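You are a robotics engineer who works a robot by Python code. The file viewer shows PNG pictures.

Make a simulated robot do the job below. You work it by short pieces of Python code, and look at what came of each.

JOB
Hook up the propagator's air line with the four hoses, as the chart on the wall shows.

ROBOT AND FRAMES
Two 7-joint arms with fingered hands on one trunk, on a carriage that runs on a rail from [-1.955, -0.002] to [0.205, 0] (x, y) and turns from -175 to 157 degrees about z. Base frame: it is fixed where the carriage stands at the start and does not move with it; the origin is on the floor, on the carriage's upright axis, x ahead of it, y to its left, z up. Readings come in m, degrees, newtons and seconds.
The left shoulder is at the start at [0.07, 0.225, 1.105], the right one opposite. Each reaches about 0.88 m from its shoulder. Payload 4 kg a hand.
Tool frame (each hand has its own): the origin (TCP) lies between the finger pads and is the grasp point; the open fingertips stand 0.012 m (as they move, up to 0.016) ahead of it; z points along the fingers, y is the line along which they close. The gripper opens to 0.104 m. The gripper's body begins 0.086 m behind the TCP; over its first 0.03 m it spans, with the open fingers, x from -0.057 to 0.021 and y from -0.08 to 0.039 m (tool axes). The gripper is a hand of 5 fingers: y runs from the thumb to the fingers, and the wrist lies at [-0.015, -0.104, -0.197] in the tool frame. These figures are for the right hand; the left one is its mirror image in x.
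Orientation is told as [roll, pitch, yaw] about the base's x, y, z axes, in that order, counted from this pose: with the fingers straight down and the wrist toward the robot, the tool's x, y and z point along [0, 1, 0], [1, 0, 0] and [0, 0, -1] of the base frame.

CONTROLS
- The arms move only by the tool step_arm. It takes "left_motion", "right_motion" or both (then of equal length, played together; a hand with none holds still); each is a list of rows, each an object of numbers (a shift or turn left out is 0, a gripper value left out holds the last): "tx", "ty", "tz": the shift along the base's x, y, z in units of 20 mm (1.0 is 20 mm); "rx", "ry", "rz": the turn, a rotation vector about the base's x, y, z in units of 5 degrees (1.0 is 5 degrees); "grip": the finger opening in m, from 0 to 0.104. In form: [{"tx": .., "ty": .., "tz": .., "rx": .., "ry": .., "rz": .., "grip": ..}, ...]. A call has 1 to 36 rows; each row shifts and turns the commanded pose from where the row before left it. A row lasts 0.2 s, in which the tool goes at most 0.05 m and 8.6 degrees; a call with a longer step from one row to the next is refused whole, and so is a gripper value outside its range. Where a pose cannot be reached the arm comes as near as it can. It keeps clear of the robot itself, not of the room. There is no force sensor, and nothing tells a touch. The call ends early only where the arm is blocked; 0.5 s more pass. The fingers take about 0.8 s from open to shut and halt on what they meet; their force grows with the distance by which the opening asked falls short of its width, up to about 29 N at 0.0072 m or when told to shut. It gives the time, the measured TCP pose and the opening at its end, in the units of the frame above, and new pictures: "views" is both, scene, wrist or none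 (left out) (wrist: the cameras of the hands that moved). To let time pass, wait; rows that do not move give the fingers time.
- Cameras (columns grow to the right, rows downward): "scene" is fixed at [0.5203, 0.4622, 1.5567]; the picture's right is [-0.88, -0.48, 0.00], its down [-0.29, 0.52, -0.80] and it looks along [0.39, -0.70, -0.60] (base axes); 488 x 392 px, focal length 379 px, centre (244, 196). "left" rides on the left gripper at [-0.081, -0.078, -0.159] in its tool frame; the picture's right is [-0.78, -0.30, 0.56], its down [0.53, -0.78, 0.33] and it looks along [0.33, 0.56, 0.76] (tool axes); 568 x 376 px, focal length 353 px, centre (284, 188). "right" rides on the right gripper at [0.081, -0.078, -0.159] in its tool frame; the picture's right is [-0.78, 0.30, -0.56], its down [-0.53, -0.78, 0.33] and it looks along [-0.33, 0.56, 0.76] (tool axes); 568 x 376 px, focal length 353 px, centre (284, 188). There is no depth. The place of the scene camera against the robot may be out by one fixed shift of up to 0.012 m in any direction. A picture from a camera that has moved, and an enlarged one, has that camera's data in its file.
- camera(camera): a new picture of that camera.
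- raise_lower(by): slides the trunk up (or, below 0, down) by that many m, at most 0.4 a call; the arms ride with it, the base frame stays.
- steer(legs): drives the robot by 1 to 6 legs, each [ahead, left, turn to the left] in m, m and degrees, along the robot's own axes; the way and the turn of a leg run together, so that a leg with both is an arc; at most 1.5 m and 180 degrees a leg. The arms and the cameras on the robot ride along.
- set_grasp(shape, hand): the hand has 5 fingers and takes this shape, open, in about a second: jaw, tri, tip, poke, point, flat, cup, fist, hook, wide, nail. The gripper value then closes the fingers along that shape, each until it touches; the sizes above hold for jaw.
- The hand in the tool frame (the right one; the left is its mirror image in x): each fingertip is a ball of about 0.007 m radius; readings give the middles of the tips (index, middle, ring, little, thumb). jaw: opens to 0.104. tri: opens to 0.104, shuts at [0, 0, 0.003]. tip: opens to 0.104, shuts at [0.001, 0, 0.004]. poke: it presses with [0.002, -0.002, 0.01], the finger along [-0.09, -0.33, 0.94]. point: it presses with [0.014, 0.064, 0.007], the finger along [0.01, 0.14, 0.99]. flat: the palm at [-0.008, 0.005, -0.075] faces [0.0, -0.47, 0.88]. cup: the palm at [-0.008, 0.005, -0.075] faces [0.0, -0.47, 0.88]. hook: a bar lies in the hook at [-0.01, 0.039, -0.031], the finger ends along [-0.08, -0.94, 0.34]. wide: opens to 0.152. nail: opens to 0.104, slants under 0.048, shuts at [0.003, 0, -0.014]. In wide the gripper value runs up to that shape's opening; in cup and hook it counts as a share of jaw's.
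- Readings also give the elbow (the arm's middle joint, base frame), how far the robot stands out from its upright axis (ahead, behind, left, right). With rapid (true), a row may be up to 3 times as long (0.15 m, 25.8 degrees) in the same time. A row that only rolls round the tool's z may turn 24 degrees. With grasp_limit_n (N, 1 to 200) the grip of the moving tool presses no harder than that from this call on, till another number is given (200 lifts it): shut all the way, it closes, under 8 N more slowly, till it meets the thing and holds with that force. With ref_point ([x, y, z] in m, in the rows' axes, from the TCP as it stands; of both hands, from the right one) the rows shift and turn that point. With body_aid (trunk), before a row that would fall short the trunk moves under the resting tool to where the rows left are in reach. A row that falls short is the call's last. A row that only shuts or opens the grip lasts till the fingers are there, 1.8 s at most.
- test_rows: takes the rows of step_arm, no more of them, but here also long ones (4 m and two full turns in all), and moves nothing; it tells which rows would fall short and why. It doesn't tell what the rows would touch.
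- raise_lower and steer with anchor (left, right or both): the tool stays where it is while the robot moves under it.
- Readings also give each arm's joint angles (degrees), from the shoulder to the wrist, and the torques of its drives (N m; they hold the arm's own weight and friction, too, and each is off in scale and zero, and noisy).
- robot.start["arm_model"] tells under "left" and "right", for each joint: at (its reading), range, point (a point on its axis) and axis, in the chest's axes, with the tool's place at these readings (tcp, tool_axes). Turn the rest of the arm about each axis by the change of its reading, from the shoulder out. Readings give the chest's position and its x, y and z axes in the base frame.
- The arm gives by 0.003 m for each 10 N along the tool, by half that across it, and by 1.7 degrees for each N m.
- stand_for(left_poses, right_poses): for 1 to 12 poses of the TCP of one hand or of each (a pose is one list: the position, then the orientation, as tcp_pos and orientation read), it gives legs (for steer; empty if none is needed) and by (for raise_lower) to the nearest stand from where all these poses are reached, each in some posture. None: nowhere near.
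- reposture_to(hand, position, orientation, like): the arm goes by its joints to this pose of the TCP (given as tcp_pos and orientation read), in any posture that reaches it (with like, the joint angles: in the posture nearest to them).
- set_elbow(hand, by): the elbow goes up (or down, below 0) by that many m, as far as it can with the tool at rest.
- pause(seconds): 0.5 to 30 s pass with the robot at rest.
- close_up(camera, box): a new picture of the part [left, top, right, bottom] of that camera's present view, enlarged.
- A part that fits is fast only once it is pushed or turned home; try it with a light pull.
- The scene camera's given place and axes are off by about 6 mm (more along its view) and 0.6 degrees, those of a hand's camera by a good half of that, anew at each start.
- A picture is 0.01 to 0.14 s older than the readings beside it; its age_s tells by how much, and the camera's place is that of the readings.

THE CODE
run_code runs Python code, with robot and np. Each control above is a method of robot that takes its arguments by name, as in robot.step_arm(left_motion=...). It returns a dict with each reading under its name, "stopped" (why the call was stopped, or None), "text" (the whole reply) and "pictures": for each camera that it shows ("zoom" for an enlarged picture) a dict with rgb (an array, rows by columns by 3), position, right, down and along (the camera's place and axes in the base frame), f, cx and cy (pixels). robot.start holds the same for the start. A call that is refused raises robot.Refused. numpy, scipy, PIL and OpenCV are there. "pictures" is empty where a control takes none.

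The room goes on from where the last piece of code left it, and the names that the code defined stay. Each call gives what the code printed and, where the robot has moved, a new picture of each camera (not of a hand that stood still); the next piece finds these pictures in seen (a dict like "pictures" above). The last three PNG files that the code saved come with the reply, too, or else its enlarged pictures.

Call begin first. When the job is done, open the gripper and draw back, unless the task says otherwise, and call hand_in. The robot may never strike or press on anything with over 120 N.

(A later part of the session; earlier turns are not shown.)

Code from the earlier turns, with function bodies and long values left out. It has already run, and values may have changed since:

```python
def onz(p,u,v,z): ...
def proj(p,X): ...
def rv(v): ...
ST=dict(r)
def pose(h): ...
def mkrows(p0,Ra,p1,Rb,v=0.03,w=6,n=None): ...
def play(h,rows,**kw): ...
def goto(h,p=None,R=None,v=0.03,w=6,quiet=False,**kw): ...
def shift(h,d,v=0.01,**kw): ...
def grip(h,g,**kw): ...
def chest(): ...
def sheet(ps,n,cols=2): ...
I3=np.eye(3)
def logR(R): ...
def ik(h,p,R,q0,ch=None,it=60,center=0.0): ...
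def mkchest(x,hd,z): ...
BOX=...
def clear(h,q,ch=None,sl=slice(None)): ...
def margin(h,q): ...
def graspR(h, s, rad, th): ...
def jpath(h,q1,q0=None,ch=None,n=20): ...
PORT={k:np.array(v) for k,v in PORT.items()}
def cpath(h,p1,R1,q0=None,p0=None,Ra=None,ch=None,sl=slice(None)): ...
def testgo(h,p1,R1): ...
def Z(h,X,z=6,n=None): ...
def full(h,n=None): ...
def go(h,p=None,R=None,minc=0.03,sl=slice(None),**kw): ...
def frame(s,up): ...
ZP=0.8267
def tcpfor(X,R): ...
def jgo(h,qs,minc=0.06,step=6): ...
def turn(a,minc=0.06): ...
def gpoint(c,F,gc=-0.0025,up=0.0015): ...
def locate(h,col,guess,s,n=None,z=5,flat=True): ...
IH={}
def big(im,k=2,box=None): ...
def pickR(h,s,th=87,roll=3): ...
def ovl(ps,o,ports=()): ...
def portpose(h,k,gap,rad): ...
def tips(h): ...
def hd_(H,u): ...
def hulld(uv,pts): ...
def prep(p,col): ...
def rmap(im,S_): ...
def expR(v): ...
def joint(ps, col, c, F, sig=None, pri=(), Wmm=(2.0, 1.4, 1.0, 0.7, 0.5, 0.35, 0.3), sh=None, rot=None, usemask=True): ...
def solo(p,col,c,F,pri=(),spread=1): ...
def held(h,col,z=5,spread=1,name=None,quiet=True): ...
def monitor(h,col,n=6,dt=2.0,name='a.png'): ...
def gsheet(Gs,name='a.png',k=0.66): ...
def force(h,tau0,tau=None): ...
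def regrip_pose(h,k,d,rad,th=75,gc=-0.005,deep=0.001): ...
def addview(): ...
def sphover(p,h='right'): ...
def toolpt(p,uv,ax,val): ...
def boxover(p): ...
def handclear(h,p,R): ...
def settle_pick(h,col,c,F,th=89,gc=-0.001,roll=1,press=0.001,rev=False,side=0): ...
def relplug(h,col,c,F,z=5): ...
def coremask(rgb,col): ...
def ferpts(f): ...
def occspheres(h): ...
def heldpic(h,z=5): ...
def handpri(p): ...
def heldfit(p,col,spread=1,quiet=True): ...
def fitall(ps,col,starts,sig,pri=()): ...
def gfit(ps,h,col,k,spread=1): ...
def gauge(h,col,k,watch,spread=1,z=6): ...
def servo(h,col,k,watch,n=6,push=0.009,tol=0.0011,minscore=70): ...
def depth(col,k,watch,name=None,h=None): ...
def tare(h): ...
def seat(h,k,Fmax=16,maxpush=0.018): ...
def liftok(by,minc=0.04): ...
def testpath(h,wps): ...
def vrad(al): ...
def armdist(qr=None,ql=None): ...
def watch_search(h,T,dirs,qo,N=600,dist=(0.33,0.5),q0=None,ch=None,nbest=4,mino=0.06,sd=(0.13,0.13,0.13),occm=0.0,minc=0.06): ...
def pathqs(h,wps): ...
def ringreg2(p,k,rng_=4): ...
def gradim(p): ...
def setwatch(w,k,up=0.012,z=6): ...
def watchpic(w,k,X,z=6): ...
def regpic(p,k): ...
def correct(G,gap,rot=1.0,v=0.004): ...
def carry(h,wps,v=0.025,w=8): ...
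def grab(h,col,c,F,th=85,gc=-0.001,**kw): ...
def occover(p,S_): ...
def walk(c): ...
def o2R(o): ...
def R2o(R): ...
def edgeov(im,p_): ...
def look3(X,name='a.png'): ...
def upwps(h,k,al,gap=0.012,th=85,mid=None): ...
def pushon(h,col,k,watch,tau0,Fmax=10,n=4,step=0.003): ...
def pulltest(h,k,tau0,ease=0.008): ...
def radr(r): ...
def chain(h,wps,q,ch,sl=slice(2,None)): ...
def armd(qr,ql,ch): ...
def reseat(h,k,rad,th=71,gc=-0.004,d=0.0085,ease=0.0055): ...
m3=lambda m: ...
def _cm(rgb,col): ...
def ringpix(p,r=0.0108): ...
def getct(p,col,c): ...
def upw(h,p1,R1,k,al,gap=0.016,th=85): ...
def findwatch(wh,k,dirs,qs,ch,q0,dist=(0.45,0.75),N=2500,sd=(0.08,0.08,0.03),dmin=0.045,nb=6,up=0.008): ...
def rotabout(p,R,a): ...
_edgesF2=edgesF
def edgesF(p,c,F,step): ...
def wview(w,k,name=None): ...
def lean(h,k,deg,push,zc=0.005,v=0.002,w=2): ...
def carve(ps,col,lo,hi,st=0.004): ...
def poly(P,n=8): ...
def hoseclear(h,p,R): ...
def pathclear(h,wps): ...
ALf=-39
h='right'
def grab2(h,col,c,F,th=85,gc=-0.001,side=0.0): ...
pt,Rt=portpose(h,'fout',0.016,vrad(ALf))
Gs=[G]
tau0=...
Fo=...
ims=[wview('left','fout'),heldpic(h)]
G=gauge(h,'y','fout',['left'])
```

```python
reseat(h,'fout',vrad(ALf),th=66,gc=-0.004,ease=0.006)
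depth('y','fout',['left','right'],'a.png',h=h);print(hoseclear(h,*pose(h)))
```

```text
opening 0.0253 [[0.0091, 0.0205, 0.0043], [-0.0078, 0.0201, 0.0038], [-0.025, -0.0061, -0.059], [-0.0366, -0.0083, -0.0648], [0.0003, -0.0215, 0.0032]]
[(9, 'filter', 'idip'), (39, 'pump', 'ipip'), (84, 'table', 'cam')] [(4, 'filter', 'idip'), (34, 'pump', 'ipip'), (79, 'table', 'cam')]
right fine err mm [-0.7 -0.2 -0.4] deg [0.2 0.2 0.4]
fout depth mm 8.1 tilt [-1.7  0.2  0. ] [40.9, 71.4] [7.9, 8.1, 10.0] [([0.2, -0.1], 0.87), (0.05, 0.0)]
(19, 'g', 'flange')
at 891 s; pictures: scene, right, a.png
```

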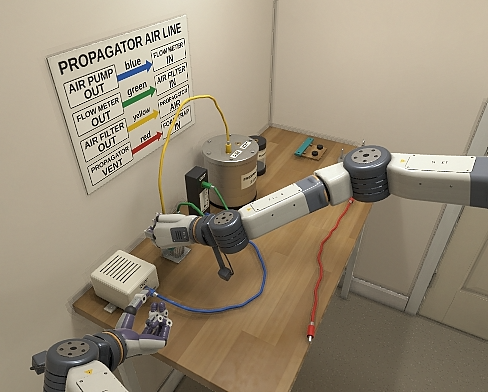

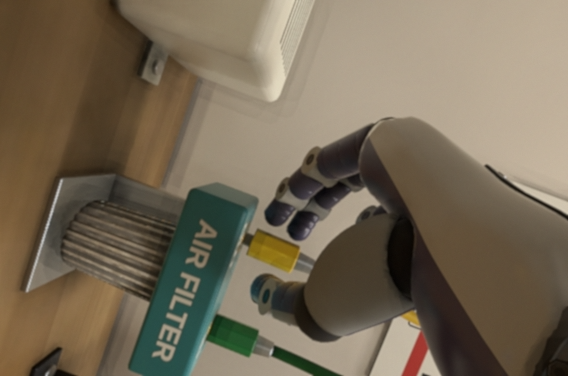

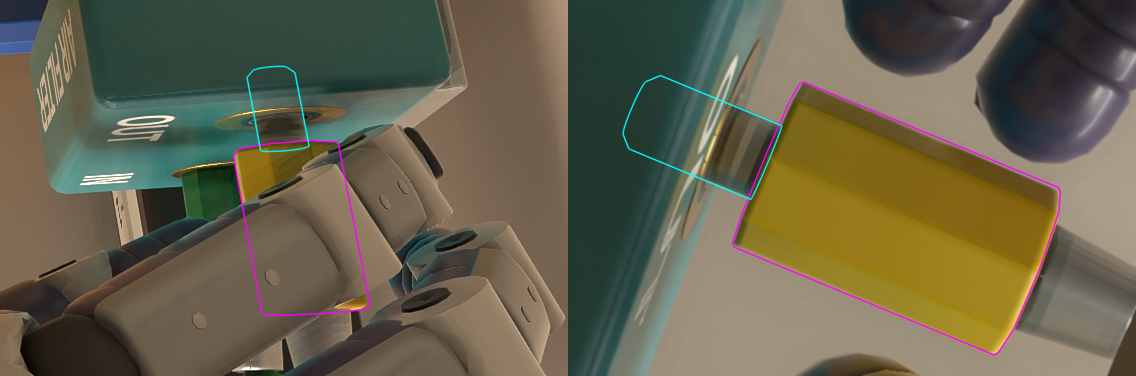

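```python
seat(h,'fout',maxpush=0.021)
shift(h,vrad(ALf)*0.035+[0,0,0.012],0.006)
depth('y','fout',['left','right'],'a.png',h=h)
```

```text
opening 0.0084 [[0.0102, 0.0125, 0.0043], [-0.0091, 0.0114, 0.0034], [-0.0241, -0.0076, -0.0615], [-0.0354, -0.0078, -0.0675], [-0.0001, -0.0113, 0.0025]]
  push 3.0 moved 0.4 F along 4.2 [ 0.5 -0.2 -4.2]
  push 6.0 moved 0.5 F along 7.8 [-0.8 -0.8 -7.8]
  push 9.0 moved 0.9 F along 10.4 [ -0.3  -1.2 -10.4]
  push 12.0 moved 4.4 F along 9.4 [-4.2 -2.3 -9.4]
  push 15.0 moved 4.8 F along 14.3 [ -1.8  -1.7 -14.3]
  push 18.0 moved 5.5 F along 18.4 [ -0.9  -1.4 -18.4]
  hold 18.0 moved 5.5 F along 17.2 [ -4.3  -1.5 -17.2]
  ease 8.6 moved 4.6 F along 6.2 [ 0.4 -1.5 -6.2]
  pull 6.6 moved 4.5 F along 2.7 [-4.9 -2.8 -2.7]
  pull 4.6 moved 4.3 F along 0.1 [-4.8 -2.7 -0.1]
  pull 2.6 moved 4.6 F along -1.8 [-3.  -2.8  1.8]
  pull 0.6 moved 4.3 F along -6.8 [-1.6 -2.   6.8]
  rest 3.6 moved 3.7 F along -4.8 [ 2.2 -1.   4.8]
(0.0079, [[9.2, 12.3, 3.8], [-9.1, 11.9, 5.1], [-1.0, -12.2, 2.3]])
opening 0.0288 [[0.0091, 0.0214, 0.0039], [-0.0085, 0.0217, 0.0044], [-0.0249, -0.0065, -0.0562], [-0.0364, -0.0078, -0.0631], [-0.0003, -0.0218, 0.0024]]
fout depth mm 12.3 tilt [-2.3 -0.2  0. ] [89.0, 68.9] [12.3, 10.5, 12.3] [([0.2, -0.0], 0.95), (0.18, 0.07)]
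at 906 s; pictures: scene, right, a.png
```

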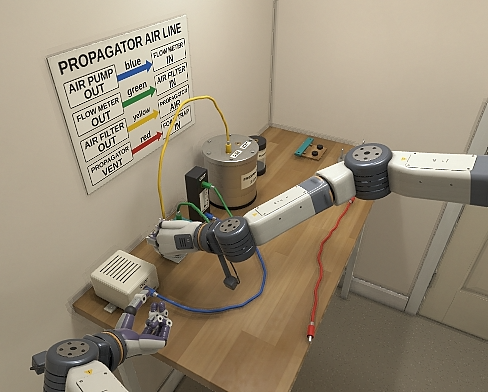

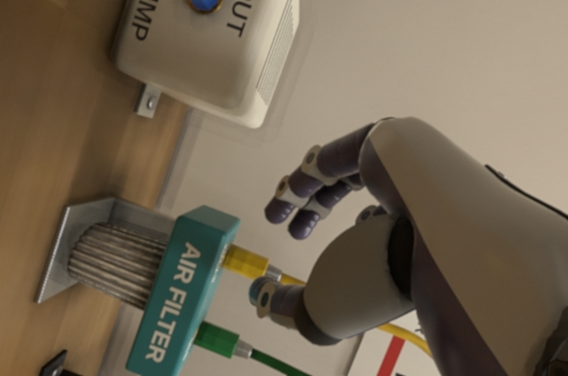

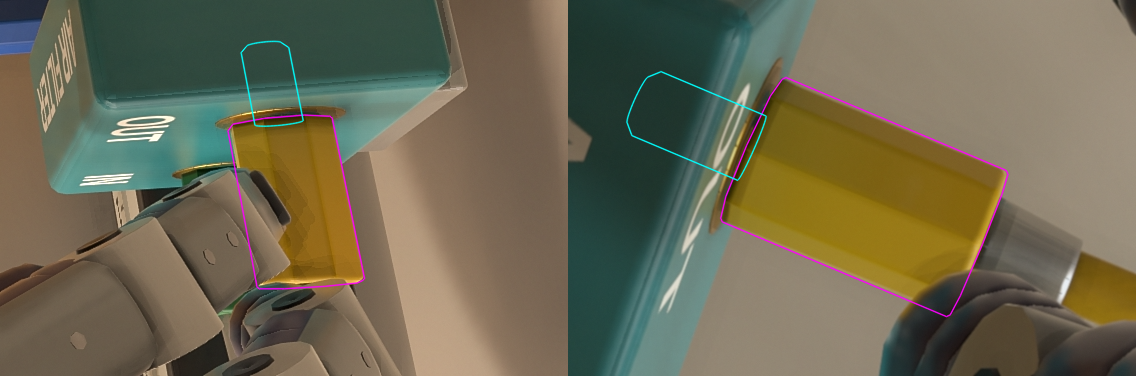

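```python
tp,R_=pose(h)
wps=[(tp+vrad(ALf)*0.04+[0,0.01,0.05],R_),(np.array([0.85,0.0,1.10]),graspR(h,[0,0,-1],vrad(-25),55)),(np.array([0.70,-0.28,1.10]),graspR(h,[0,0,-1],vrad(-25),40))]
print(pathclear(h,[(tp,R_)]+wps));testpath(h,wps);print([armdist(qr=q) for q in pathqs(h,wps)[::3]]);carry(h,wps,v=0.025,w=6)
pS=full('scene');rR_=locate('scene','r',onz(pS,351,200,ZP),[0.2,-1,0]);rL_=locate('scene','r',onz(pS,311,331,ZP),[-0.4,0.9,0])
sheet([rR_[2],rL_[2],Z('scene',[0.95,-0.25,1.02],1.6),full('left')],'a.png')
```

```text
[((48, 'g', 'tmp'), (27, 'filter', 'idip')), ((61, 'g', 'tip'), (84, 'pump', 'idip')), ((134, 'g', 'idip'), (233, 'pump', 'idip'))]
reach True 
    [ 77.5  11.9 -92.2  74.5   7.  -62.5  13.9] 0.0 35 (0.065, 'pump', 'ipip')
    [ 84.9  24.  -81.  103.8  30.  -69.9   2. ] 0.0 38 (0.118, 'pump', 'ipip')
    [ 81.6  83.4 -69.8 133.   71.2 -53.  -21. ] 0.0 11 (0.255, 'filter', 'tip')
[0.101, 0.087, 0.078, 0.093, 0.119, 0.158, 0.251, 0.31]
  [0.9573, -0.0188, 0.9932] [ 80.  12. -95.  75.   9. -62.  16.] (0.143, 'table', 'cam') (0.0288, [[9.1, 21.4, 3.9], [-8.5, 21.7, 4.4], [-0.2, -21.4, 2.8]])
  [0.8494, -0.0001, 1.0996] [ 90.  24. -87. 103.  32. -68.   7.] (0.287, 'table', 'cam') (0.0288, [[9.1, 21.4, 3.9], [-8.5, 21.7, 4.4], [-0.2, -21.4, 2.8]])
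  [0.7015, -0.2794, 1.0993] [ 89.  84. -78. 133.  71. -51. -21.] (0.311, 'wall2', 'upper') (0.0288, [[9.1, 21.4, 3.9], [-8.5, 21.7, 4.4], [-0.2, -21.4, 2.8]])
scene r c [ 0.6704 -0.5679  0.8267] s [ 0.0139 -0.9999 -0.0003] roll 9.4 (0.71, 0.008) rel tcp 
scene r c [ 0.6139 -0.0461  0.8267] s [-0.2523  0.9677  0.0004] roll 1.2 (0.7, 0.003) rel tcp
at 913 s; pictures: scene, right, a.png
```

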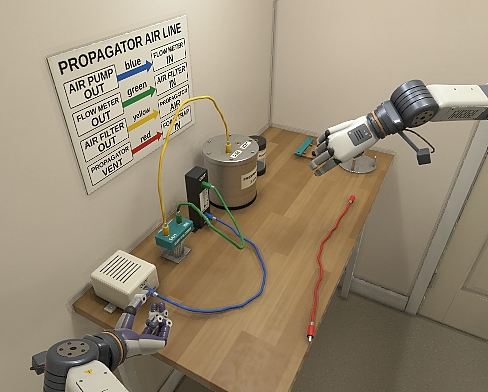

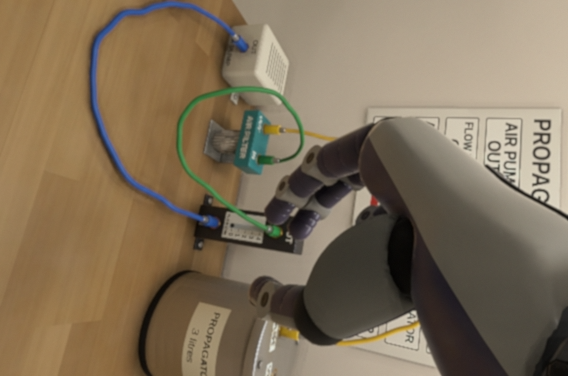

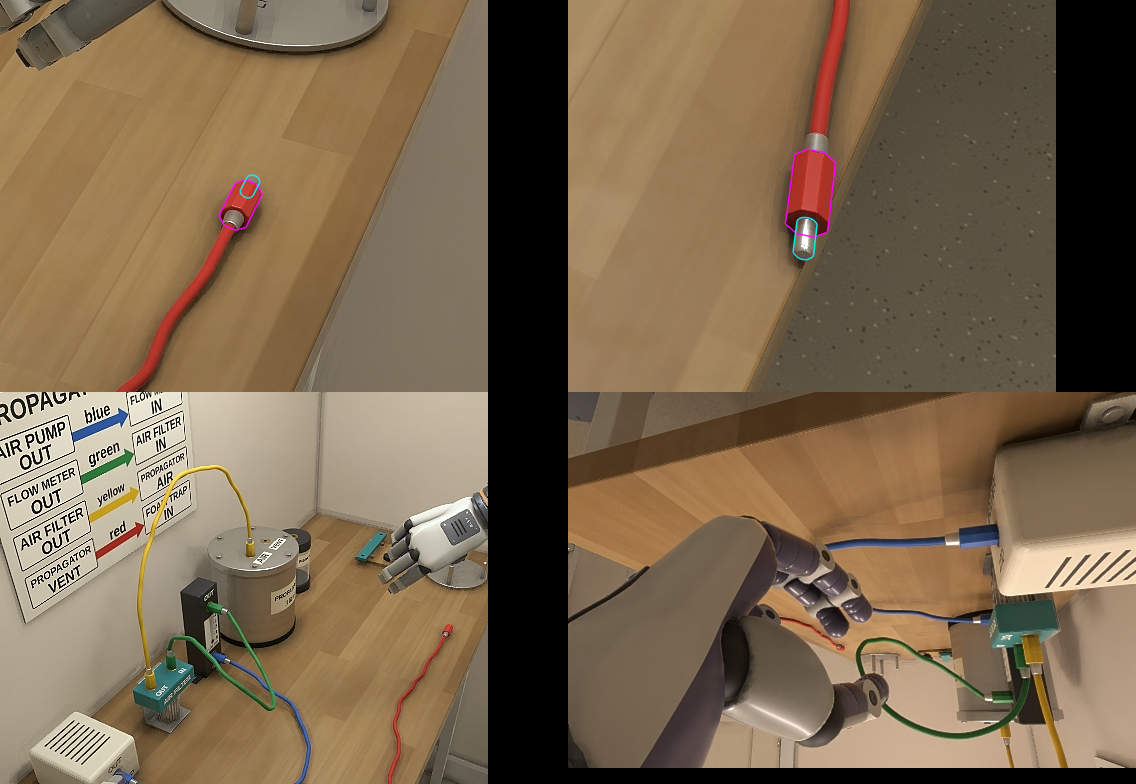

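```python
ALt=-5;cr,Fr=rR_[0],frame(rR_[1][:,0],[0,0,1]);Rp=pickR('left',Fr[:,0],84,1);pp=tcpfor(gpoint(cr,Fr,-0.001,0.0),Rp)
Rb=graspR('left',[0,0,-1],vrad(ALt),84);pb=PORT['trap']+[0,0,0.047];a_=logR(Rb@Rp.T)
wT=[(pp+[0.04,-0.005,0.05],expR(a_*0.15)@Rp),(np.array([0.82,-0.59,0.96]),expR(a_*0.6)@Rp),(np.array([0.94,-0.59,1.0]),Rb),(pb,Rb)]
print(pathclear('left',[(pp,Rp)]+wT),handclear('left',PORT['trap']+[0,0,0.018],Rb),handclear('left',*regrip_pose('left','trap',0.0125,vrad(ALt),66)))
for hd in(-66,-74):
    ch=mkchest(0.2,hd,1.206);qs=chain('left',[(pp,Rp)]+wT,[66,30,-80,55,40,-70,90],ch)
    rs=findwatch('right','trap',[[-0.94,-0.33,0.07]],qs,ch,[77,14,-61,24,-40,80,-62],dist=(0.5,0.85),N=3000,sd=(0.04,0.08,0.02),dmin=0.04)
```

```text
[((348, 'g', 'little'), (8, 'table', 'mdip')), ((348, 'g', 'little'), (59, 'table', 'tip')), ((258, 'g', 'wrist'), (74, 'trap', 'idip')), ((201, 'g', 'wrist'), (30, 'trap', 'idip'))] [(1, 'trap', 'idip'), (42, 'prop', 'tmp'), (51, 'table', 'cam')] [(6, 'trap', 'idip'), (42, 'prop', 'flange'), (105, 'wall', 'mdip')]
  start [ 67.  16. -80.  55.  32. -88. 112.] 0.0 27
    [ 73.2  15.2 -85.   52.4  29.3 -89.5  95.4] 0.0 26 (0.029, 'table', 'tip')
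    [ 78.3  18.3 -96.5  49.2  11.1 -75.4  53.4] 0.0 26 (0.066, 'table', 'tip')
    [ 77.2  32.5 -98.4  49.8 -11.9 -43.   25.9] 0.0 43 (0.077, 'trap', 'tip')
    [ 73.8  21.7 -93.8  12.9 -32.1 -18.7  44.7] 0.0 11 (0.032, 'trap', 'ipip')
{'ik': 2562, 'occ2': 42, 'clear': 2}
1.61 0.078 [ 74.   7. -57.  15. -33.  75. -55.] [ 0.4928 -0.7306  1.0782] [-121.   37.   57.] [-0.95 -0.32  0.08] 0.74 (0.101, 'wall2', 'cam')
1.65 0.117 [ 73.  12. -70.  21. -49.  81. -69.] [ 0.4514 -0.6855  0.9698] [-101.   66.   90.] [-0.95 -0.32  0.06] 0.75 (0.089, 'wall2', 'cam')
1.66 0.053 [ 67.  12. -56.  30. -35.  70. -77.] [ 0.4952 -0.6851  1.0596] [-150.   51.   41.] [-0.95 -0.31  0.08] 0.72 (0.109, 'wall2', 'cam')
1.68 0.115 [ 70.  15. -56.  23. -33.  74. -64.] [ 0.4492 -0.7388  1.0664] [-132.   43.   50.] [-0.95 -0.32  0.06] 0.78 (0.084, 'wall2', 'cam')
1.68 0.061 [ 67.  13. -61.  30. -40.  74. -77.] [ 0.4849 -0.6678  1.0202] [-144.   59.   51.] [-0.95 -0.3   0.07] 0.72 (0.11, 'wall2', 'cam')
1.7 0.06 [ 65.  14. -56.  33. -35.  75. -78.] [ 0.4805 -0.6624  1.0513] [-150.   50.   46.] [-0.95 -0.3   0.07] 0.72 (0.118, 'wall2', 'cam')
  start [ 65.  30. -79.  67.  34. -91. 117.] 0.0 24
    [ 72.   29.5 -84.6  64.8  31.  -93.6  99.7] 0.0 21 (0.029, 'table', 'tip')
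    [ 78.7  33.1 -97.5  62.1  12.  -80.8  56.4] 0.0 22 (0.066, 'table', 'tip')
    [ 76.6  47.2 -98.3  61.2 -11.8 -47.7  26.8] 0.0 37 (0.077, 'trap', 'tip')
    [ 72.5  43.7 -92.5  39.  -21.6 -29.8  34.3] 0.0 37 (0.032, 'trap', 'ipip')
{'ik': 2681, 'occ2': 39}
1.8 0.065 [ 73.   3. -67.  25. -44.  67. -55.] [ 0.4859 -0.6928  1.0279] [-114.   55.   63.] [-0.96 -0.28  0.08] 0.74 (0.127, 'wall2', 'cam')
1.82 0.049 [ 74.  -0. -69.  21. -42.  81. -49.] [ 0.4905 -0.6354  1.0172] [-103.   46.   83.] [-0.97 -0.25  0.06] 0.71 (0.153, 'wall2', 'cam')
1.83 0.132 [ 75.   6. -74.  24. -54.  79. -73.] [ 0.4271 -0.664   0.9693] [-90.  75. 104.] [-0.95 -0.29  0.1 ] 0.76 (0.11, 'wall2', 'cam')
1.87 0.161 [ 76.   5. -75.  17. -52.  87. -68.] [ 0.3972 -0.6686  0.9689] [-86.  65. 106.] [-0.96 -0.28  0.08] 0.8 (0.102, 'wall2', 'cam')
1.88 0.074 [ 78.   0. -77.  24. -55.  67. -43.] [ 0.4878 -0.6873  0.9849] [-79.  61.  94.] [-0.96 -0.27  0.11] 0.74 (0.132, 'wall2', 'cam')
1.89 0.11 [ 65.  10. -56.  36. -32.  68. -62.] [ 0.4375 -0.6921  1.0775] [-135.   39.   47.] [-0.96 -0.26  0.06] 0.77 (0.133, 'wall2', 'cam')
at 913 s; pictures: none, as the robot has not moved
```

```python
ALt=-12;Rb=graspR('left',[0,0,-1],vrad(ALt),84);a_=logR(Rb@Rp.T)
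wT=[(pp+[0.04,-0.005,0.05],expR(a_*0.15)@Rp),(np.array([0.82,-0.59,0.96]),expR(a_*0.6)@Rp),(np.array([0.94,-0.59,1.0]),Rb),(pb,Rb)]
print(handclear('left',PORT['trap']+[0,0,0.018],Rb),handclear('left',*regrip_pose('left','trap',0.0125,vrad(ALt),66)))
chT=mkchest(0.2,-69,1.206);qsT=chain('left',[(pp,Rp)]+wT,[66,30,-80,55,40,-70,90],chT)
qA,e=ik('left',np.array([0.66,-0.53,1.03]),Rp,qsT[0],chT,center=0.1);print(np.round(qA),e,margin('left',qA))
BOX['hoses']=([0.95,-0.40,0.8],[1.1,-0.05,1.3]);BOX['ghose']=([0.82,-0.25,0.8],[1.0,-0.09,1.015])
go('left',pose('left')[0]+[-0.05,0.08,0.12],None,v=0.025)
print(jpath('left',qA));cp,cR=chest();print([clear('left',qA,(cp,rv([0,0,t])@cR)) for t in np.linspace(0,-69,8)])
```

```text
[(1, 'trap', 'idip'), (27, 'prop', 'flange'), (51, 'table', 'cam')] [(6, 'trap', 'idip'), (27, 'prop', 'flange'), (106, 'wall', 'tip')]
  start [ 67.  21. -79.  60.  33. -89. 114.] 0.0 26
    [ 72.7  21.3 -85.2  58.8  29.1 -90.9  97.5] 0.0 24 (0.029, 'table', 'tip')
    [ 78.3  27.3 -97.5  59.8   8.6 -75.7  56.1] 0.0 25 (0.066, 'table', 'tip')
    [ 76.9  42.2 -98.5  58.  -17.3 -38.3  29.8] 0.0 43 (0.075, 'trap', 'tip')
    [ 72.3  36.7 -89.7  31.9 -38.  -19.3  45.8] 0.0 30 (0.03, 'prop', 'flange')
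[  88.   31.  -83.   82.   50. -108.  115.] 3.9592218930948474e-16 7.078243149601462
left at [0.8463 0.2007 1.066 ] [99.3, 67.4, -153.9] err mm [-0.1 -0.2  0.5] deg 0.39 q [83.9, 49.2, -89.2, 66.5, -32.6, 71.2, -58.8]
((0.09, 'wall', 'mdip'), array([0.8471, 0.1832, 1.0344]), array([1.0289, 0.2522, 1.1578]))
[(0.18, 'hoses', 'cam'), (0.064, 'hoses', 'cam'), (0.03, 'hoses', 'cam'), (0.015, 'hoses', 'ipip'), (0.017, 'ghose', 'mdip'), (0.059, 'ghose', 'little'), (0.139, 'ghose', 'upper'), (0.153, 'ghose', 'upper')]
at 914 s; pictures: scene, left
```

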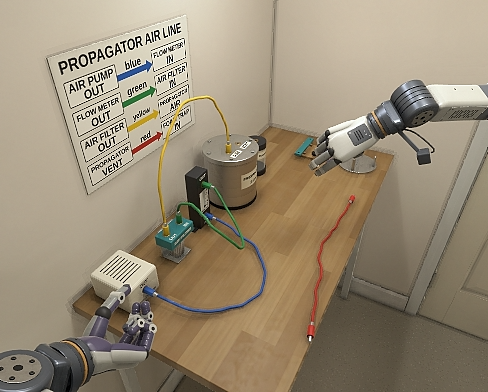

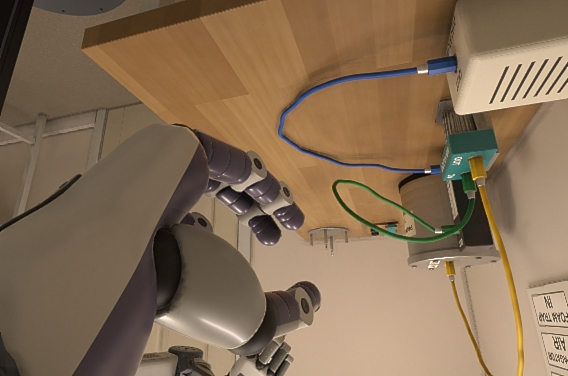

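```python
Rc_=graspR('left',[0,0,-1],vrad(-45),55)
qC,e=ik('left',np.array([0.60,-0.45,1.14]),Rc_,qsT[6],chT,center=0.15);print(np.round(qC),e,margin('left',qC))
print(jpath('left',qC));print([clear('left',qC,(cp,rv([0,0,t])@cR)) for t in np.linspace(0,-69,8)])
q0_=np.array(ST['left_joint angles']);print([armdist(ql=q0_+(qC-q0_)*t) for t in np.linspace(0,1,7)])
print([clear('right',ST['right_joint angles'],(cp,rv([0,0,t])@cR)) for t in np.linspace(0,-69,8)])
```

```text
[102.  65. -92. 130.  48. -54.  -5.] 1.8921879471162772e-16 14.339736926291778
((0.199, 'hoses', 'mdip'), array([0.7599, 0.1638, 1.0664]), array([0.8967, 0.2205, 1.2464]))
[(0.287, 'hoses', 'mpip'), (0.203, 'hoses', 'mpip'), (0.145, 'ghose', 'idip'), (0.122, 'ghose', 'idip'), (0.132, 'ghose', 'idip'), (0.152, 'ghose', 'tip'), (0.157, 'hoses', 'upper'), (0.112, 'hoses', 'upper')]
[0.31, 0.31, 0.31, 0.31, 0.31, 0.31, 0.31]
[(0.135, 'ghose', 'mdip'), (0.199, 'ghose', 'mdip'), (0.271, 'table', 'idip'), (0.287, 'table', 'idip'), (0.326, 'table', 'idip'), (0.368, 'wall2', 'tip'), (0.353, 'wall2', 'little'), (0.355, 'wall2', 'little')]
at 914 s; pictures: none, as the robot has not moved
```

```python
jgo('left',[qC],minc=0.06)
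turn(-69.5,minc=0.06)
print(ST['left_joint angles'],ST['right_joint angles'])
qsT=chain('left',[(pp,Rp)]+wT,[66,30,-80,55,40,-70,90],chest())
rs=findwatch('right','trap',[[-0.94,-0.33,0.06]],qsT,chest(),[77,14,-61,24,-40,80,-62],dist=(0.6,0.8),N=3000,sd=(0.03,0.05,0.015),dmin=0.06)
q0_=np.array(ST['right_joint angles'])
for r in rs[:6]:print(jpath('right',r[2][1]),min(armdist(qr=q0_+(r[2][1]-q0_)*t) for t in np.linspace(0,1,9)))
```

```text
left jgo [0.7613, 0.2197, 1.1436] [55.3, 0.0, -65.4] [117.6, 63.9, -110.0, 129.7, 45.8, -48.5, 1.9]
sweep (0.117, 'hoses', 'upper', 'left', np.float64(-69.5))
[0.2003, 0.0009, -69.2] [0.2006, 0.0002, 1.2125]
[117.7, 63.7, -110.0, 129.5, 46.1, -48.7, 1.9] [88.6, 83.6, -78.5, 132.8, 70.9, -51.0, -21.2]
  start [ 66.  21. -79.  60.  32. -89. 114.] 0.0 26
    [ 72.   21.4 -85.   58.5  28.7 -90.6  97.8] 0.0 24 (0.029, 'table', 'tip')
    [ 77.5  27.4 -97.3  59.5   8.1 -75.6  56.5] 0.0 25 (0.066, 'table', 'tip')
    [ 76.2  42.3 -98.4  57.7 -18.1 -38.4  30.7] 0.0 43 (0.055, 'ghose', 'fore')
    [ 71.7  36.7 -89.8  31.4 -39.4 -19.4  47.5] 0.0 29 (0.029, 'ghose', 'fore')
{'ik': 2754}
1.74 0.101 [ 72.   6. -55.  15. -34.  74. -73.] [ 0.4616 -0.7291  1.0758] [-140.   47.   42.] [-0.95 -0.32  0.08] 0.77 (0.09, 'wall2', 'cam')
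1.75 0.062 [ 74.   6. -72.  24. -46.  83. -49.] [ 0.4867 -0.6371  0.9922] [-93.  49.  96.] [-0.96 -0.27  0.06] 0.71 (0.139, 'wall2', 'cam')
1.76 0.124 [ 73.   9. -64.  14. -42.  80. -71.] [ 0.4311 -0.7128  1.0081] [-121.   58.   64.] [-0.95 -0.31  0.06] 0.79 (0.086, 'wall2', 'cam')
1.78 0.094 [ 69.  12. -69.  32. -48.  67. -59.] [ 0.469  -0.6829  0.9674] [-105.   62.   77.] [-0.96 -0.28  0.04] 0.75 (0.119, 'wall2', 'cam')
1.79 0.082 [ 68.  10. -65.  29. -47.  66. -81.] [ 0.4762 -0.6865  0.9889] [-150.   71.   39.] [-0.95 -0.3   0.08] 0.74 (0.108, 'wall2', 'cam')
1.81 0.131 [ 72.  10. -65.  17. -41.  92. -70.] [ 0.4146 -0.6682  1.0116] [-120.   54.   76.] [-0.96 -0.29  0.05] 0.78 (0.101, 'wall2', 'cam')
((0.07, 'wall2', 'cam'), array([ 0.1079, -0.8371,  1.0758]), array([ 0.4616, -0.5661,  1.3182])) 0.248
((0.122, 'wall2', 'cam'), array([ 0.1079, -0.7846,  0.9922]), array([ 0.4867, -0.5661,  1.2625])) 0.208
((0.067, 'wall2', 'cam'), array([ 0.1079, -0.8333,  1.008 ]), array([ 0.4311, -0.5661,  1.2882])) 0.287
((0.11, 'wall2', 'cam'), array([ 0.1079, -0.7965,  0.9674]), array([ 0.469 , -0.5661,  1.243 ])) 0.253
((0.094, 'wall2', 'cam'), array([ 0.1079, -0.8055,  0.9889]), array([ 0.4762, -0.5661,  1.2605])) 0.263
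((0.078, 'wall2', 'cam'), array([ 0.1079, -0.8085,  1.0116]), array([ 0.4146, -0.5661,  1.288 ])) 0.267
at 923 s; pictures: scene, right, left
```

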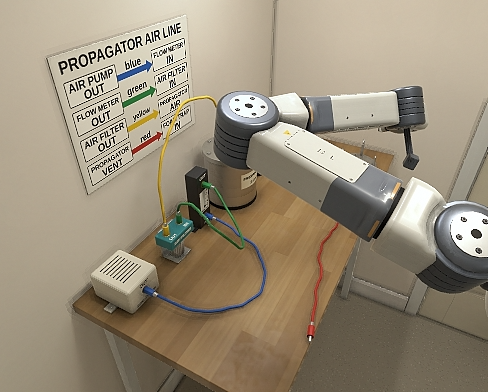

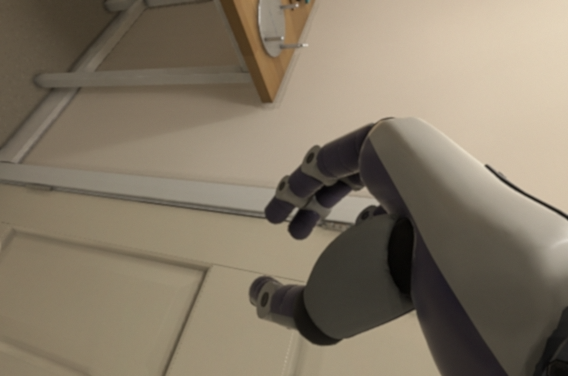

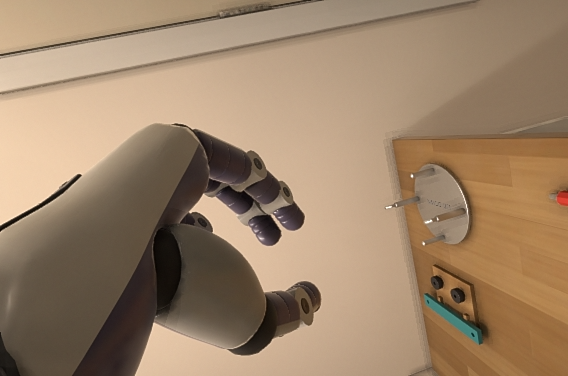

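```python
wW=rs[4][2];qW=wW[1];q0_=np.array(ST['right_joint angles'])
jgo('right',[q0_+(qW-q0_)*0.6],minc=0.06);print(np.round(q0_+(qW-q0_)*0.6))
print(cpath('right',wW[2],wW[3]),testgo('right',wW[2],wW[3])[0])
go('right',wW[2],wW[3],minc=0.06,v=0.02)
r_=setwatch('right','trap');pw=wview('right','trap');u_=proj(pw,PORT['trap']).astype(int)
sheet([r_,big(np.asarray(pw['rgb']).astype(np.uint8),3,(u_[0]-94,u_[1]-62,u_[0]+95,u_[1]+63))],'a.png')
```

```text
right jgo [0.3315, -0.8052, 1.242] [-129.9, 26.9, 16.2] [79.2, 40.4, -74.9, 71.0, 8.8, 18.8, -62.8]
[ 76.  40. -70.  71.   0.  19. -57.]
(array([ 73.9,  12.9, -87.8,  31.5, -22.9,  61.1, -85.7]), np.float64(0.0012), 30, (0.107, 'wall2', 'cam')) True
right at [ 0.4743 -0.6868  0.9917] [-150.7, 71.1, 38.8] err mm [-1.9 -0.3  2.8] deg 0.32 q [75.8, 12.5, -93.6, 30.4, -16.4, 61.7, -87.4]
watch right trap (array([0.53, 1.76]), 0.03, 1, 0) 0.37
at 931 s; pictures: scene, right, a.png
```

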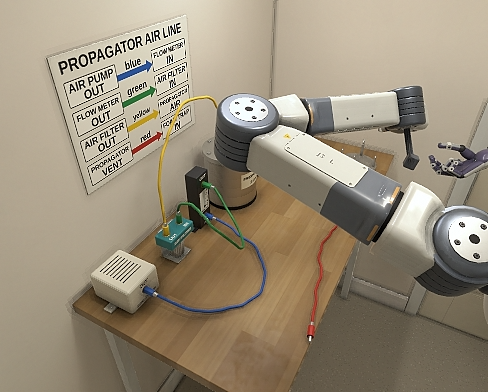

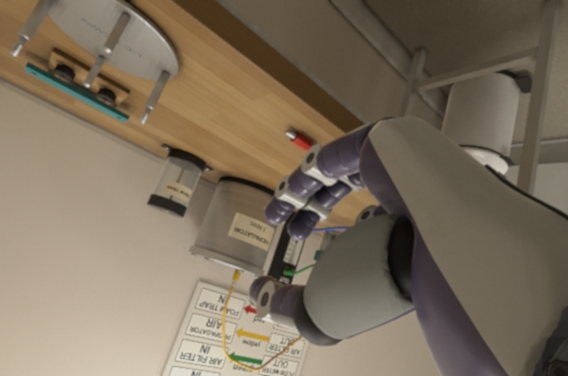

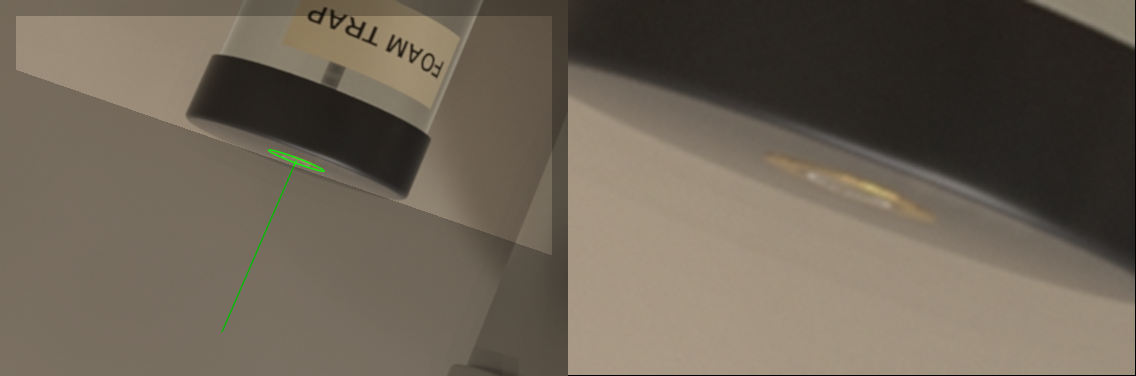

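```python
def edgesF(p,c,F,step):
    X,N,K,u,w0=_edgesF2(p,c,F,step)
    for (cx_,cy_,r_,zt) in((1.028,-0.406,0.087,1.0012),(1.0274,-0.5793,0.037,0.943)):
        if len(X) and p['position'][2]<zt+0.002 and c[2]>zt-0.01 and np.hypot(c[0]-cx_,c[1]-cy_)<r_:
            XW=X@F.T+c;d=p['position']-XW;t=np.clip((zt-XW[:,2])/np.minimum(d[:,2],-1e-6),0,1);Q=XW+d*t[:,None];ok=np.hypot(Q[:,0]-cx_,Q[:,1]-cy_)>r_
            X,N,K,u,w0=X[ok],N[ok],K[ok],u[ok],w0[ok]
    return X,N,K,u,w0
h='left';grip(h,0.028,grasp_limit_n=200)
wps=[(np.array([0.68,-0.52,1.0]),expR(logR(Rp@pose(h)[1].T)*0.7)@pose(h)[1]),(pp+[0,0,0.11],Rp)]
print(testpath(h,wps),[armdist(ql=q) for q in pathqs(h,wps)[::3]]);carry(h,wps,v=0.03)
r_=locate(h,'r',cr,Fr[:,0],'a.png');cr,Fr=r_[0],r_[1]
Rp=pickR(h,Fr[:,0],84,1);pp=tcpfor(gpoint(cr,Fr,-0.001,0.0),Rp)
go(h,pp+[0,0,0.05],Rp,v=0.02);print(testpath(h,[(pp,Rp)]+wT),[armdist(ql=q) for q in pathqs(h,[(pp,Rp)]+wT)[::4]])
```

```text
opening 0.0276 [[-0.0092, 0.0206, 0.0036], [0.0088, 0.0208, 0.0041], [0.0245, -0.0073, -0.0557], [0.0379, -0.0077, -0.0617], [0.0003, -0.0219, 0.0031]]
reach True 
    [ 79.7  40.  -84.3  97.9  26.9 -96.3  83.5] 0.0013 15 (0.104, 'ghose', 'upper')
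    [ 76.   25.5 -78.2  69.6  38.7 -99.8 111.1] 0.0013 15 (0.105, 'ghose', 'upper')
(True, 0.104) [0.256, 0.231, 0.194, 0.153, 0.138, 0.143]
  [0.679, -0.5195, 1.0007] [ 87.  40. -95.  98.  32. -93.  90.] (0.135, 'ghose', 'upper') (0.0276, [[-9.2, 20.6, 3.6], [8.8, 20.8, 4.1], [0.3, -21.9, 3.1]])
  [0.6712, -0.5654, 0.9403] [ 80.  26. -85.  70.  44. -97. 114.] (0.135, 'ghose', 'upper') (0.0276, [[-9.2, 20.6, 3.6], [8.8, 20.8, 4.1], [0.3, -21.9, 3.1]])
left r c [ 0.6698 -0.5646  0.8267] s [ 0.0077 -1.     -0.0003] roll 2.5 (0.97, 0.001) rel tcp [  -1.3    0.6 -112.9]
left at [ 0.6696 -0.5647  0.8787] [-5.8, -0.7, 0.7] err mm [-0.1 -1.5 -1.5] deg 0.44 q [74.4, 25.0, -85.8, 66.9, 41.2, -92.6, 115.8]
reach True 
    [ 69.9  22.9 -86.6  62.2  38.3 -87.8 117.1] 0.0013 25 (0.014, 'table', 'tip')
    [ 75.6  22.2 -91.3  59.7  34.1 -89.6 100.2] 0.0013 25 (0.029, 'table', 'tip')
    [  79.9   27.9 -100.9   60.7   10.7  -75.6   57.9] 0.0013 26 (0.066, 'table', 'tip')
    [  77.6   42.8 -100.    58.6  -17.2  -38.7   30.9] 0.0013 43 (0.054, 'ghose', 'fore')
    [ 72.6  37.7 -90.6  33.2 -36.7 -19.7  45.3] 0.0013 31 (0.026, 'ghose', 'fore')
(True, 0.014) [0.113, 0.1, 0.092, 0.09, 0.086, 0.093, 0.153, 0.252, 0.31, 0.31]
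at 938 s; pictures: scene, left, a.png
```

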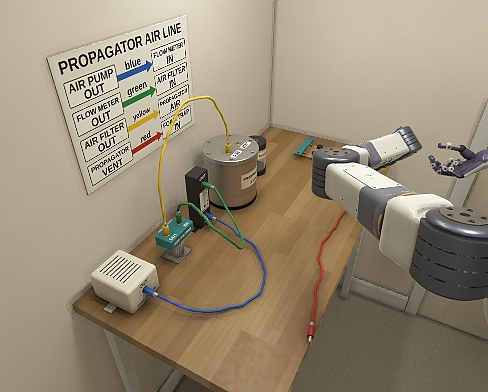

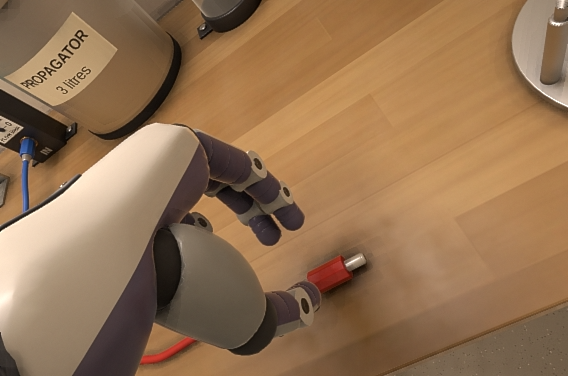

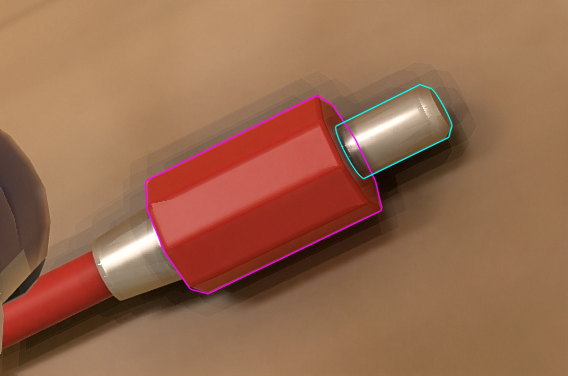

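```python
a_=logR(Rb@Rp.T)
wT=[(pp+[0.01,-0.05,0.04],expR(a_*0.1)@Rp),(np.array([0.74,-0.63,0.93]),expR(a_*0.4)@Rp),(np.array([0.84,-0.61,0.97]),expR(a_*0.75)@Rp),(np.array([0.95,-0.59,1.0]),Rb)]
ok,_=testpath(h,[(pp,Rp)]+wT);assert ok;print(pathclear(h,[(pp,Rp)]+wT),min(armdist(ql=q) for q in pathqs(h,[(pp,Rp)]+wT)[::2]))
ps0,o0=grab2(h,'r',cr,Fr,th=84);ims=ovl(ps0,o0)
assert o0[3][0]>60 and abs(IH[h][0][2]-0.005)<0.004
for w_ in wT:
    carry(h,[w_],v=0.03,w=8);ims.append(full('scene'))
ps1,o1=held(h,'r')
pt,Rt=portpose(h,'trap',0.016,vrad(ALt));print(handclear(h,pt,Rt));assert handclear(h,pt,Rt)[0][0]>8
goto(h,pt,Rt,v=0.015,w=6)
G=gauge(h,'r','trap',['right'])
sheet(ims+[full('right')]+ovl(G['ps'],G['o'],['trap']),'a.png')
```

```text
reach True 
    [ 69.9  22.9 -86.6  62.2  38.3 -87.8 117.1] 0.0013 25 (0.014, 'table', 'tip')
    [ 75.1  11.9 -89.1  44.   36.2 -85.3 100.8] 0.0013 28 (0.032, 'table', 'tip')
    [ 78.5  11.2 -96.4  41.   22.7 -80.1  71.9] 0.0013 30 (0.059, 'table', 'tip')
    [  78.3   29.1 -100.8   58.6    0.9  -65.8   45.8] 0.0013 36 (0.08, 'misc', 'ipip')
    [ 77.5  42.5 -99.7  56.3 -18.1 -36.8  31.8] 0.0013 46 (0.051, 'ghose', 'fore')
[((345, 'g', 'lmcp'), (8, 'table', 'mdip')), ((394, 'g', 'little'), (50, 'table', 'tip')), ((356, 'g', 'wrist'), (77, 'misc', 'ipip')), ((228, 'g', 'wrist'), (68, 'trap', 'tip'))] 0.051
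left at [ 0.6701 -0.5615  0.852 ] [-6.5, -0.9, 0.6] err mm [0.4 1.7 1.8] deg 0.53 q [72.5, 24.4, -87.7, 65.3, 40.3, -89.5, 117.7]
 plug [ 0.6695 -0.5647  0.8271] [ 0.015 -1.    -0.018] [202.8] err [-0.1  2.1 21.2] deg [-0.4  0.1 -0.3]
 plug [ 0.6699 -0.5648  0.8271] [ 0.004 -1.     0.008] [185.7] err [ 0.4 -1.2  5.2] deg [0. 0. 0.]
 plug [ 0.6701 -0.5655  0.827 ] [ 0.018 -1.    -0.017] [218.9] err [-0.2  0.6  2.1] deg [0. 0. 0.]
opening 0.0139 [[-0.0088, 0.0132, 0.0036], [0.0087, 0.0135, 0.0039], [0.0245, -0.0073, -0.0557], [0.0379, -0.0077, -0.0617], [0.0, -0.0159, 0.0029]]
  c [-0.4 -0.7  6.3] s [-0.989 -0.063  0.134] tip [-26.1  -2.3   9.8] [0. 0.] [138.6]
  [0.6802, -0.6123, 0.8686] [ 75.  12. -90.  43.  37. -85. 101.] (0.132, 'misc', 'cam') (0.0091, [[-8.7, 10.0, 3.9], [7.1, 12.8, 3.1], [1.2, -12.0, 3.3]])
  [0.7418, -0.6302, 0.9302] [  80.   10. -103.   40.   28.  -79.   74.] (0.128, 'misc', 'cam') (0.0091, [[-8.7, 10.0, 3.9], [7.1, 12.8, 3.1], [0.5, -13.3, 2.8]])
  [0.8387, -0.6088, 0.9686] [  87.   26. -120.   58.   12.  -64.   55.] (0.098, 'table', 'cam') (0.0095, [[-7.8, 10.9, 4.4], [8.2, 11.1, 2.6], [0.5, -13.3, 2.8]])
  [0.9505, -0.5919, 1.0009] [  87.   39. -122.   56.  -13.  -38.   44.] (0.07, 'ghose', 'fore') (0.0095, [[-7.8, 10.9, 4.4], [8.2, 11.1, 2.6], [0.5, -13.3, 2.8]])
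  c [-1.4 -1.1  6.8] s [-0.998  0.002  0.057] tip [-27.4  -1.    8.2] [0. 0.] [133.1]
[(26, 'trap', 'idip'), (34, 'prop', 'flange'), (51, 'hoses', 'wrist')]
left at [ 1.0211 -0.5778  0.9853] [86.9, -0.4, -102.0] err mm [ 0.5  1.2 -0.3] deg 0.55 q [79.5, 36.5, -117.4, 35.4, -31.2, -28.0, 61.2]
  c [-1.1 -0.9  6.4] s [-0.993 -0.005  0.117] tip [-26.9  -1.    9.4] [0. 0.] [142.5]
t 953.5 gap 16.0 lat [0.83 1.64 0.  ] turn [ 0.3  2.8 -0. ] shifts [ 0.   0.  -0.1 -0.4] [18.9, 134.3] reg [([0.9, 0.8], 0.94)] in hand [-1.3 -1.1  6. ] [-0.99 -0.01  0.1 ] 0.6
at 955 s; pictures: scene, left, a.png
```

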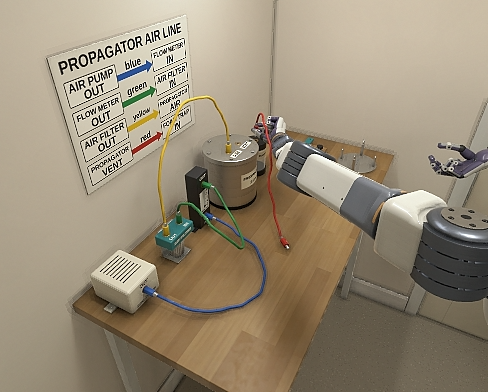

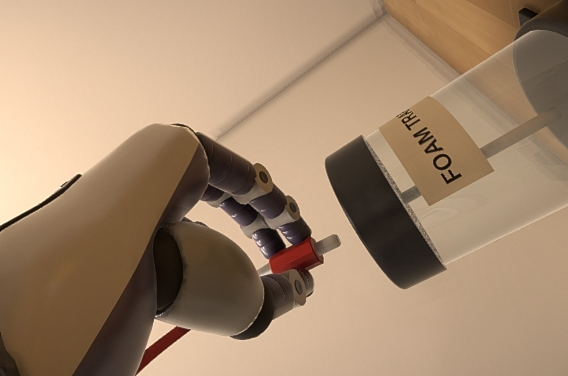

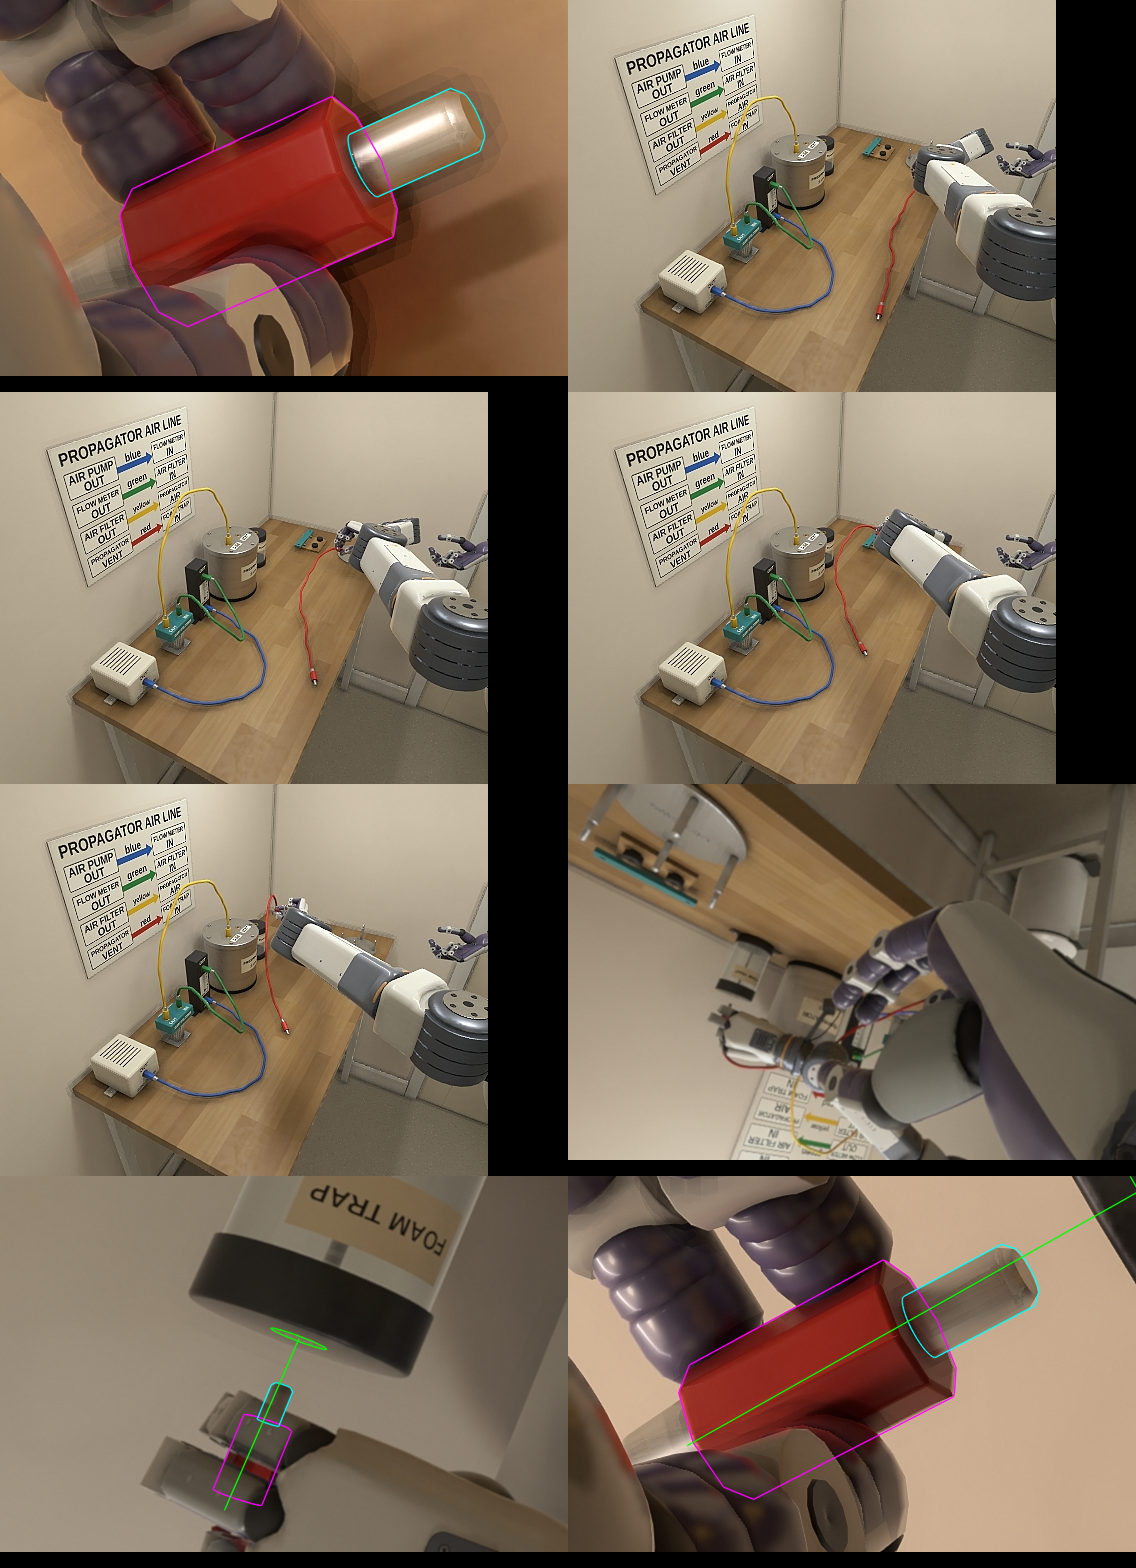

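```python
def servo2(h,col,k,watch,n=5,tol=0.0012,minw=12,push=0.005):
    global tau0
    Gs=[];done=False
    for i in range(n):
        G=gauge(h,col,k,watch);Gs.append(G);L=np.linalg.norm(G['lat']);A=np.linalg.norm(G['ang'])
        if G['o'][3][-1]<60 or max(G['o'][3][:-1])<minw or L>0.02 or A>30:print('poor fit or far off: stop');break
        if G['gap']<0.0058 and L<tol and A<6:
            tau0=tare(h);G=dict(G,lat=G['lat']*0.8);correct(G,-push,0.0,v=0.003);print('pushed',tips(h),np.round(force(h,tau0),1));done=True;break
        correct(G,0.004 if (L<0.004 and A<8) else 0.008,0.8 if A>2.5 else 0,v=0.006)
    return Gs,done
Gs,done=servo2(h,'r','trap',['right']);print(done,handclear(h,*pose(h)))
ims=[]
for G in Gs:ims+=ovl(G['ps'],G['o'],['trap'])
sheet(ims+[wview('right','trap'),heldpic(h)],'a.png')
```

```text
c [-0.9 -0.8  6.8] s [-0.976 -0.019  0.218] tip [-26.2  -1.3  12.5] [0. 0.] [139.0]
t 953.5 gap 16.4 lat [3.57 1.36 0.  ] turn [ 0.8  8.7 -0. ] shifts [ 0.   0.  -0.2 -0.3] [16.3, 132.2] reg [([0.8, 0.8], 0.94)] in hand [-1.3 -1.1  6.1] [-0.98 -0.02  0.2 ] 0.6
  c [-0.8 -0.9  6.4] s [-0.977 -0.046  0.207] tip [-26.2  -2.1  11.8] [ 0. -0.] [146.2]
t 961.9 gap 7.8 lat [ 3.72 -0.45  0.  ] turn [ 0.8  5.3 -0. ] shifts [ 0.   0.  -0.  -0.1] [25.9, 135.9] reg [([0.8, 0.8], 0.93)] in hand [-0.6 -0.7  6.9] [-0.96 -0.02  0.26] 0.6
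  c [-0.7 -0.9  6.8] s [-0.975 -0.058  0.214] tip [-26.   -2.5  12.4] [0. 0.] [130.3]
t 964.5 gap 4.3 lat [-0.19 -0.95  0.  ] turn [ 2.   4.3 -0. ] shifts [ 0.   0.  -0.2 -0.3] [33.0, 128.3] reg [([0.8, 0.8], 0.93)] in hand [-0.6 -0.9  7. ] [-0.95 -0.01  0.33] 0.6
pushed (0.0093, [[-8.9, 9.9, 3.9], [10.5, 10.7, 2.6], [1.1, -13.4, 2.7]]) [ 5.8 -4.7 -4.9]
True [(9, 'trap', 'idip'), (32, 'prop', 'flange'), (46, 'hoses', 'wrist')]
at 967 s; pictures: scene, left, a.png
```

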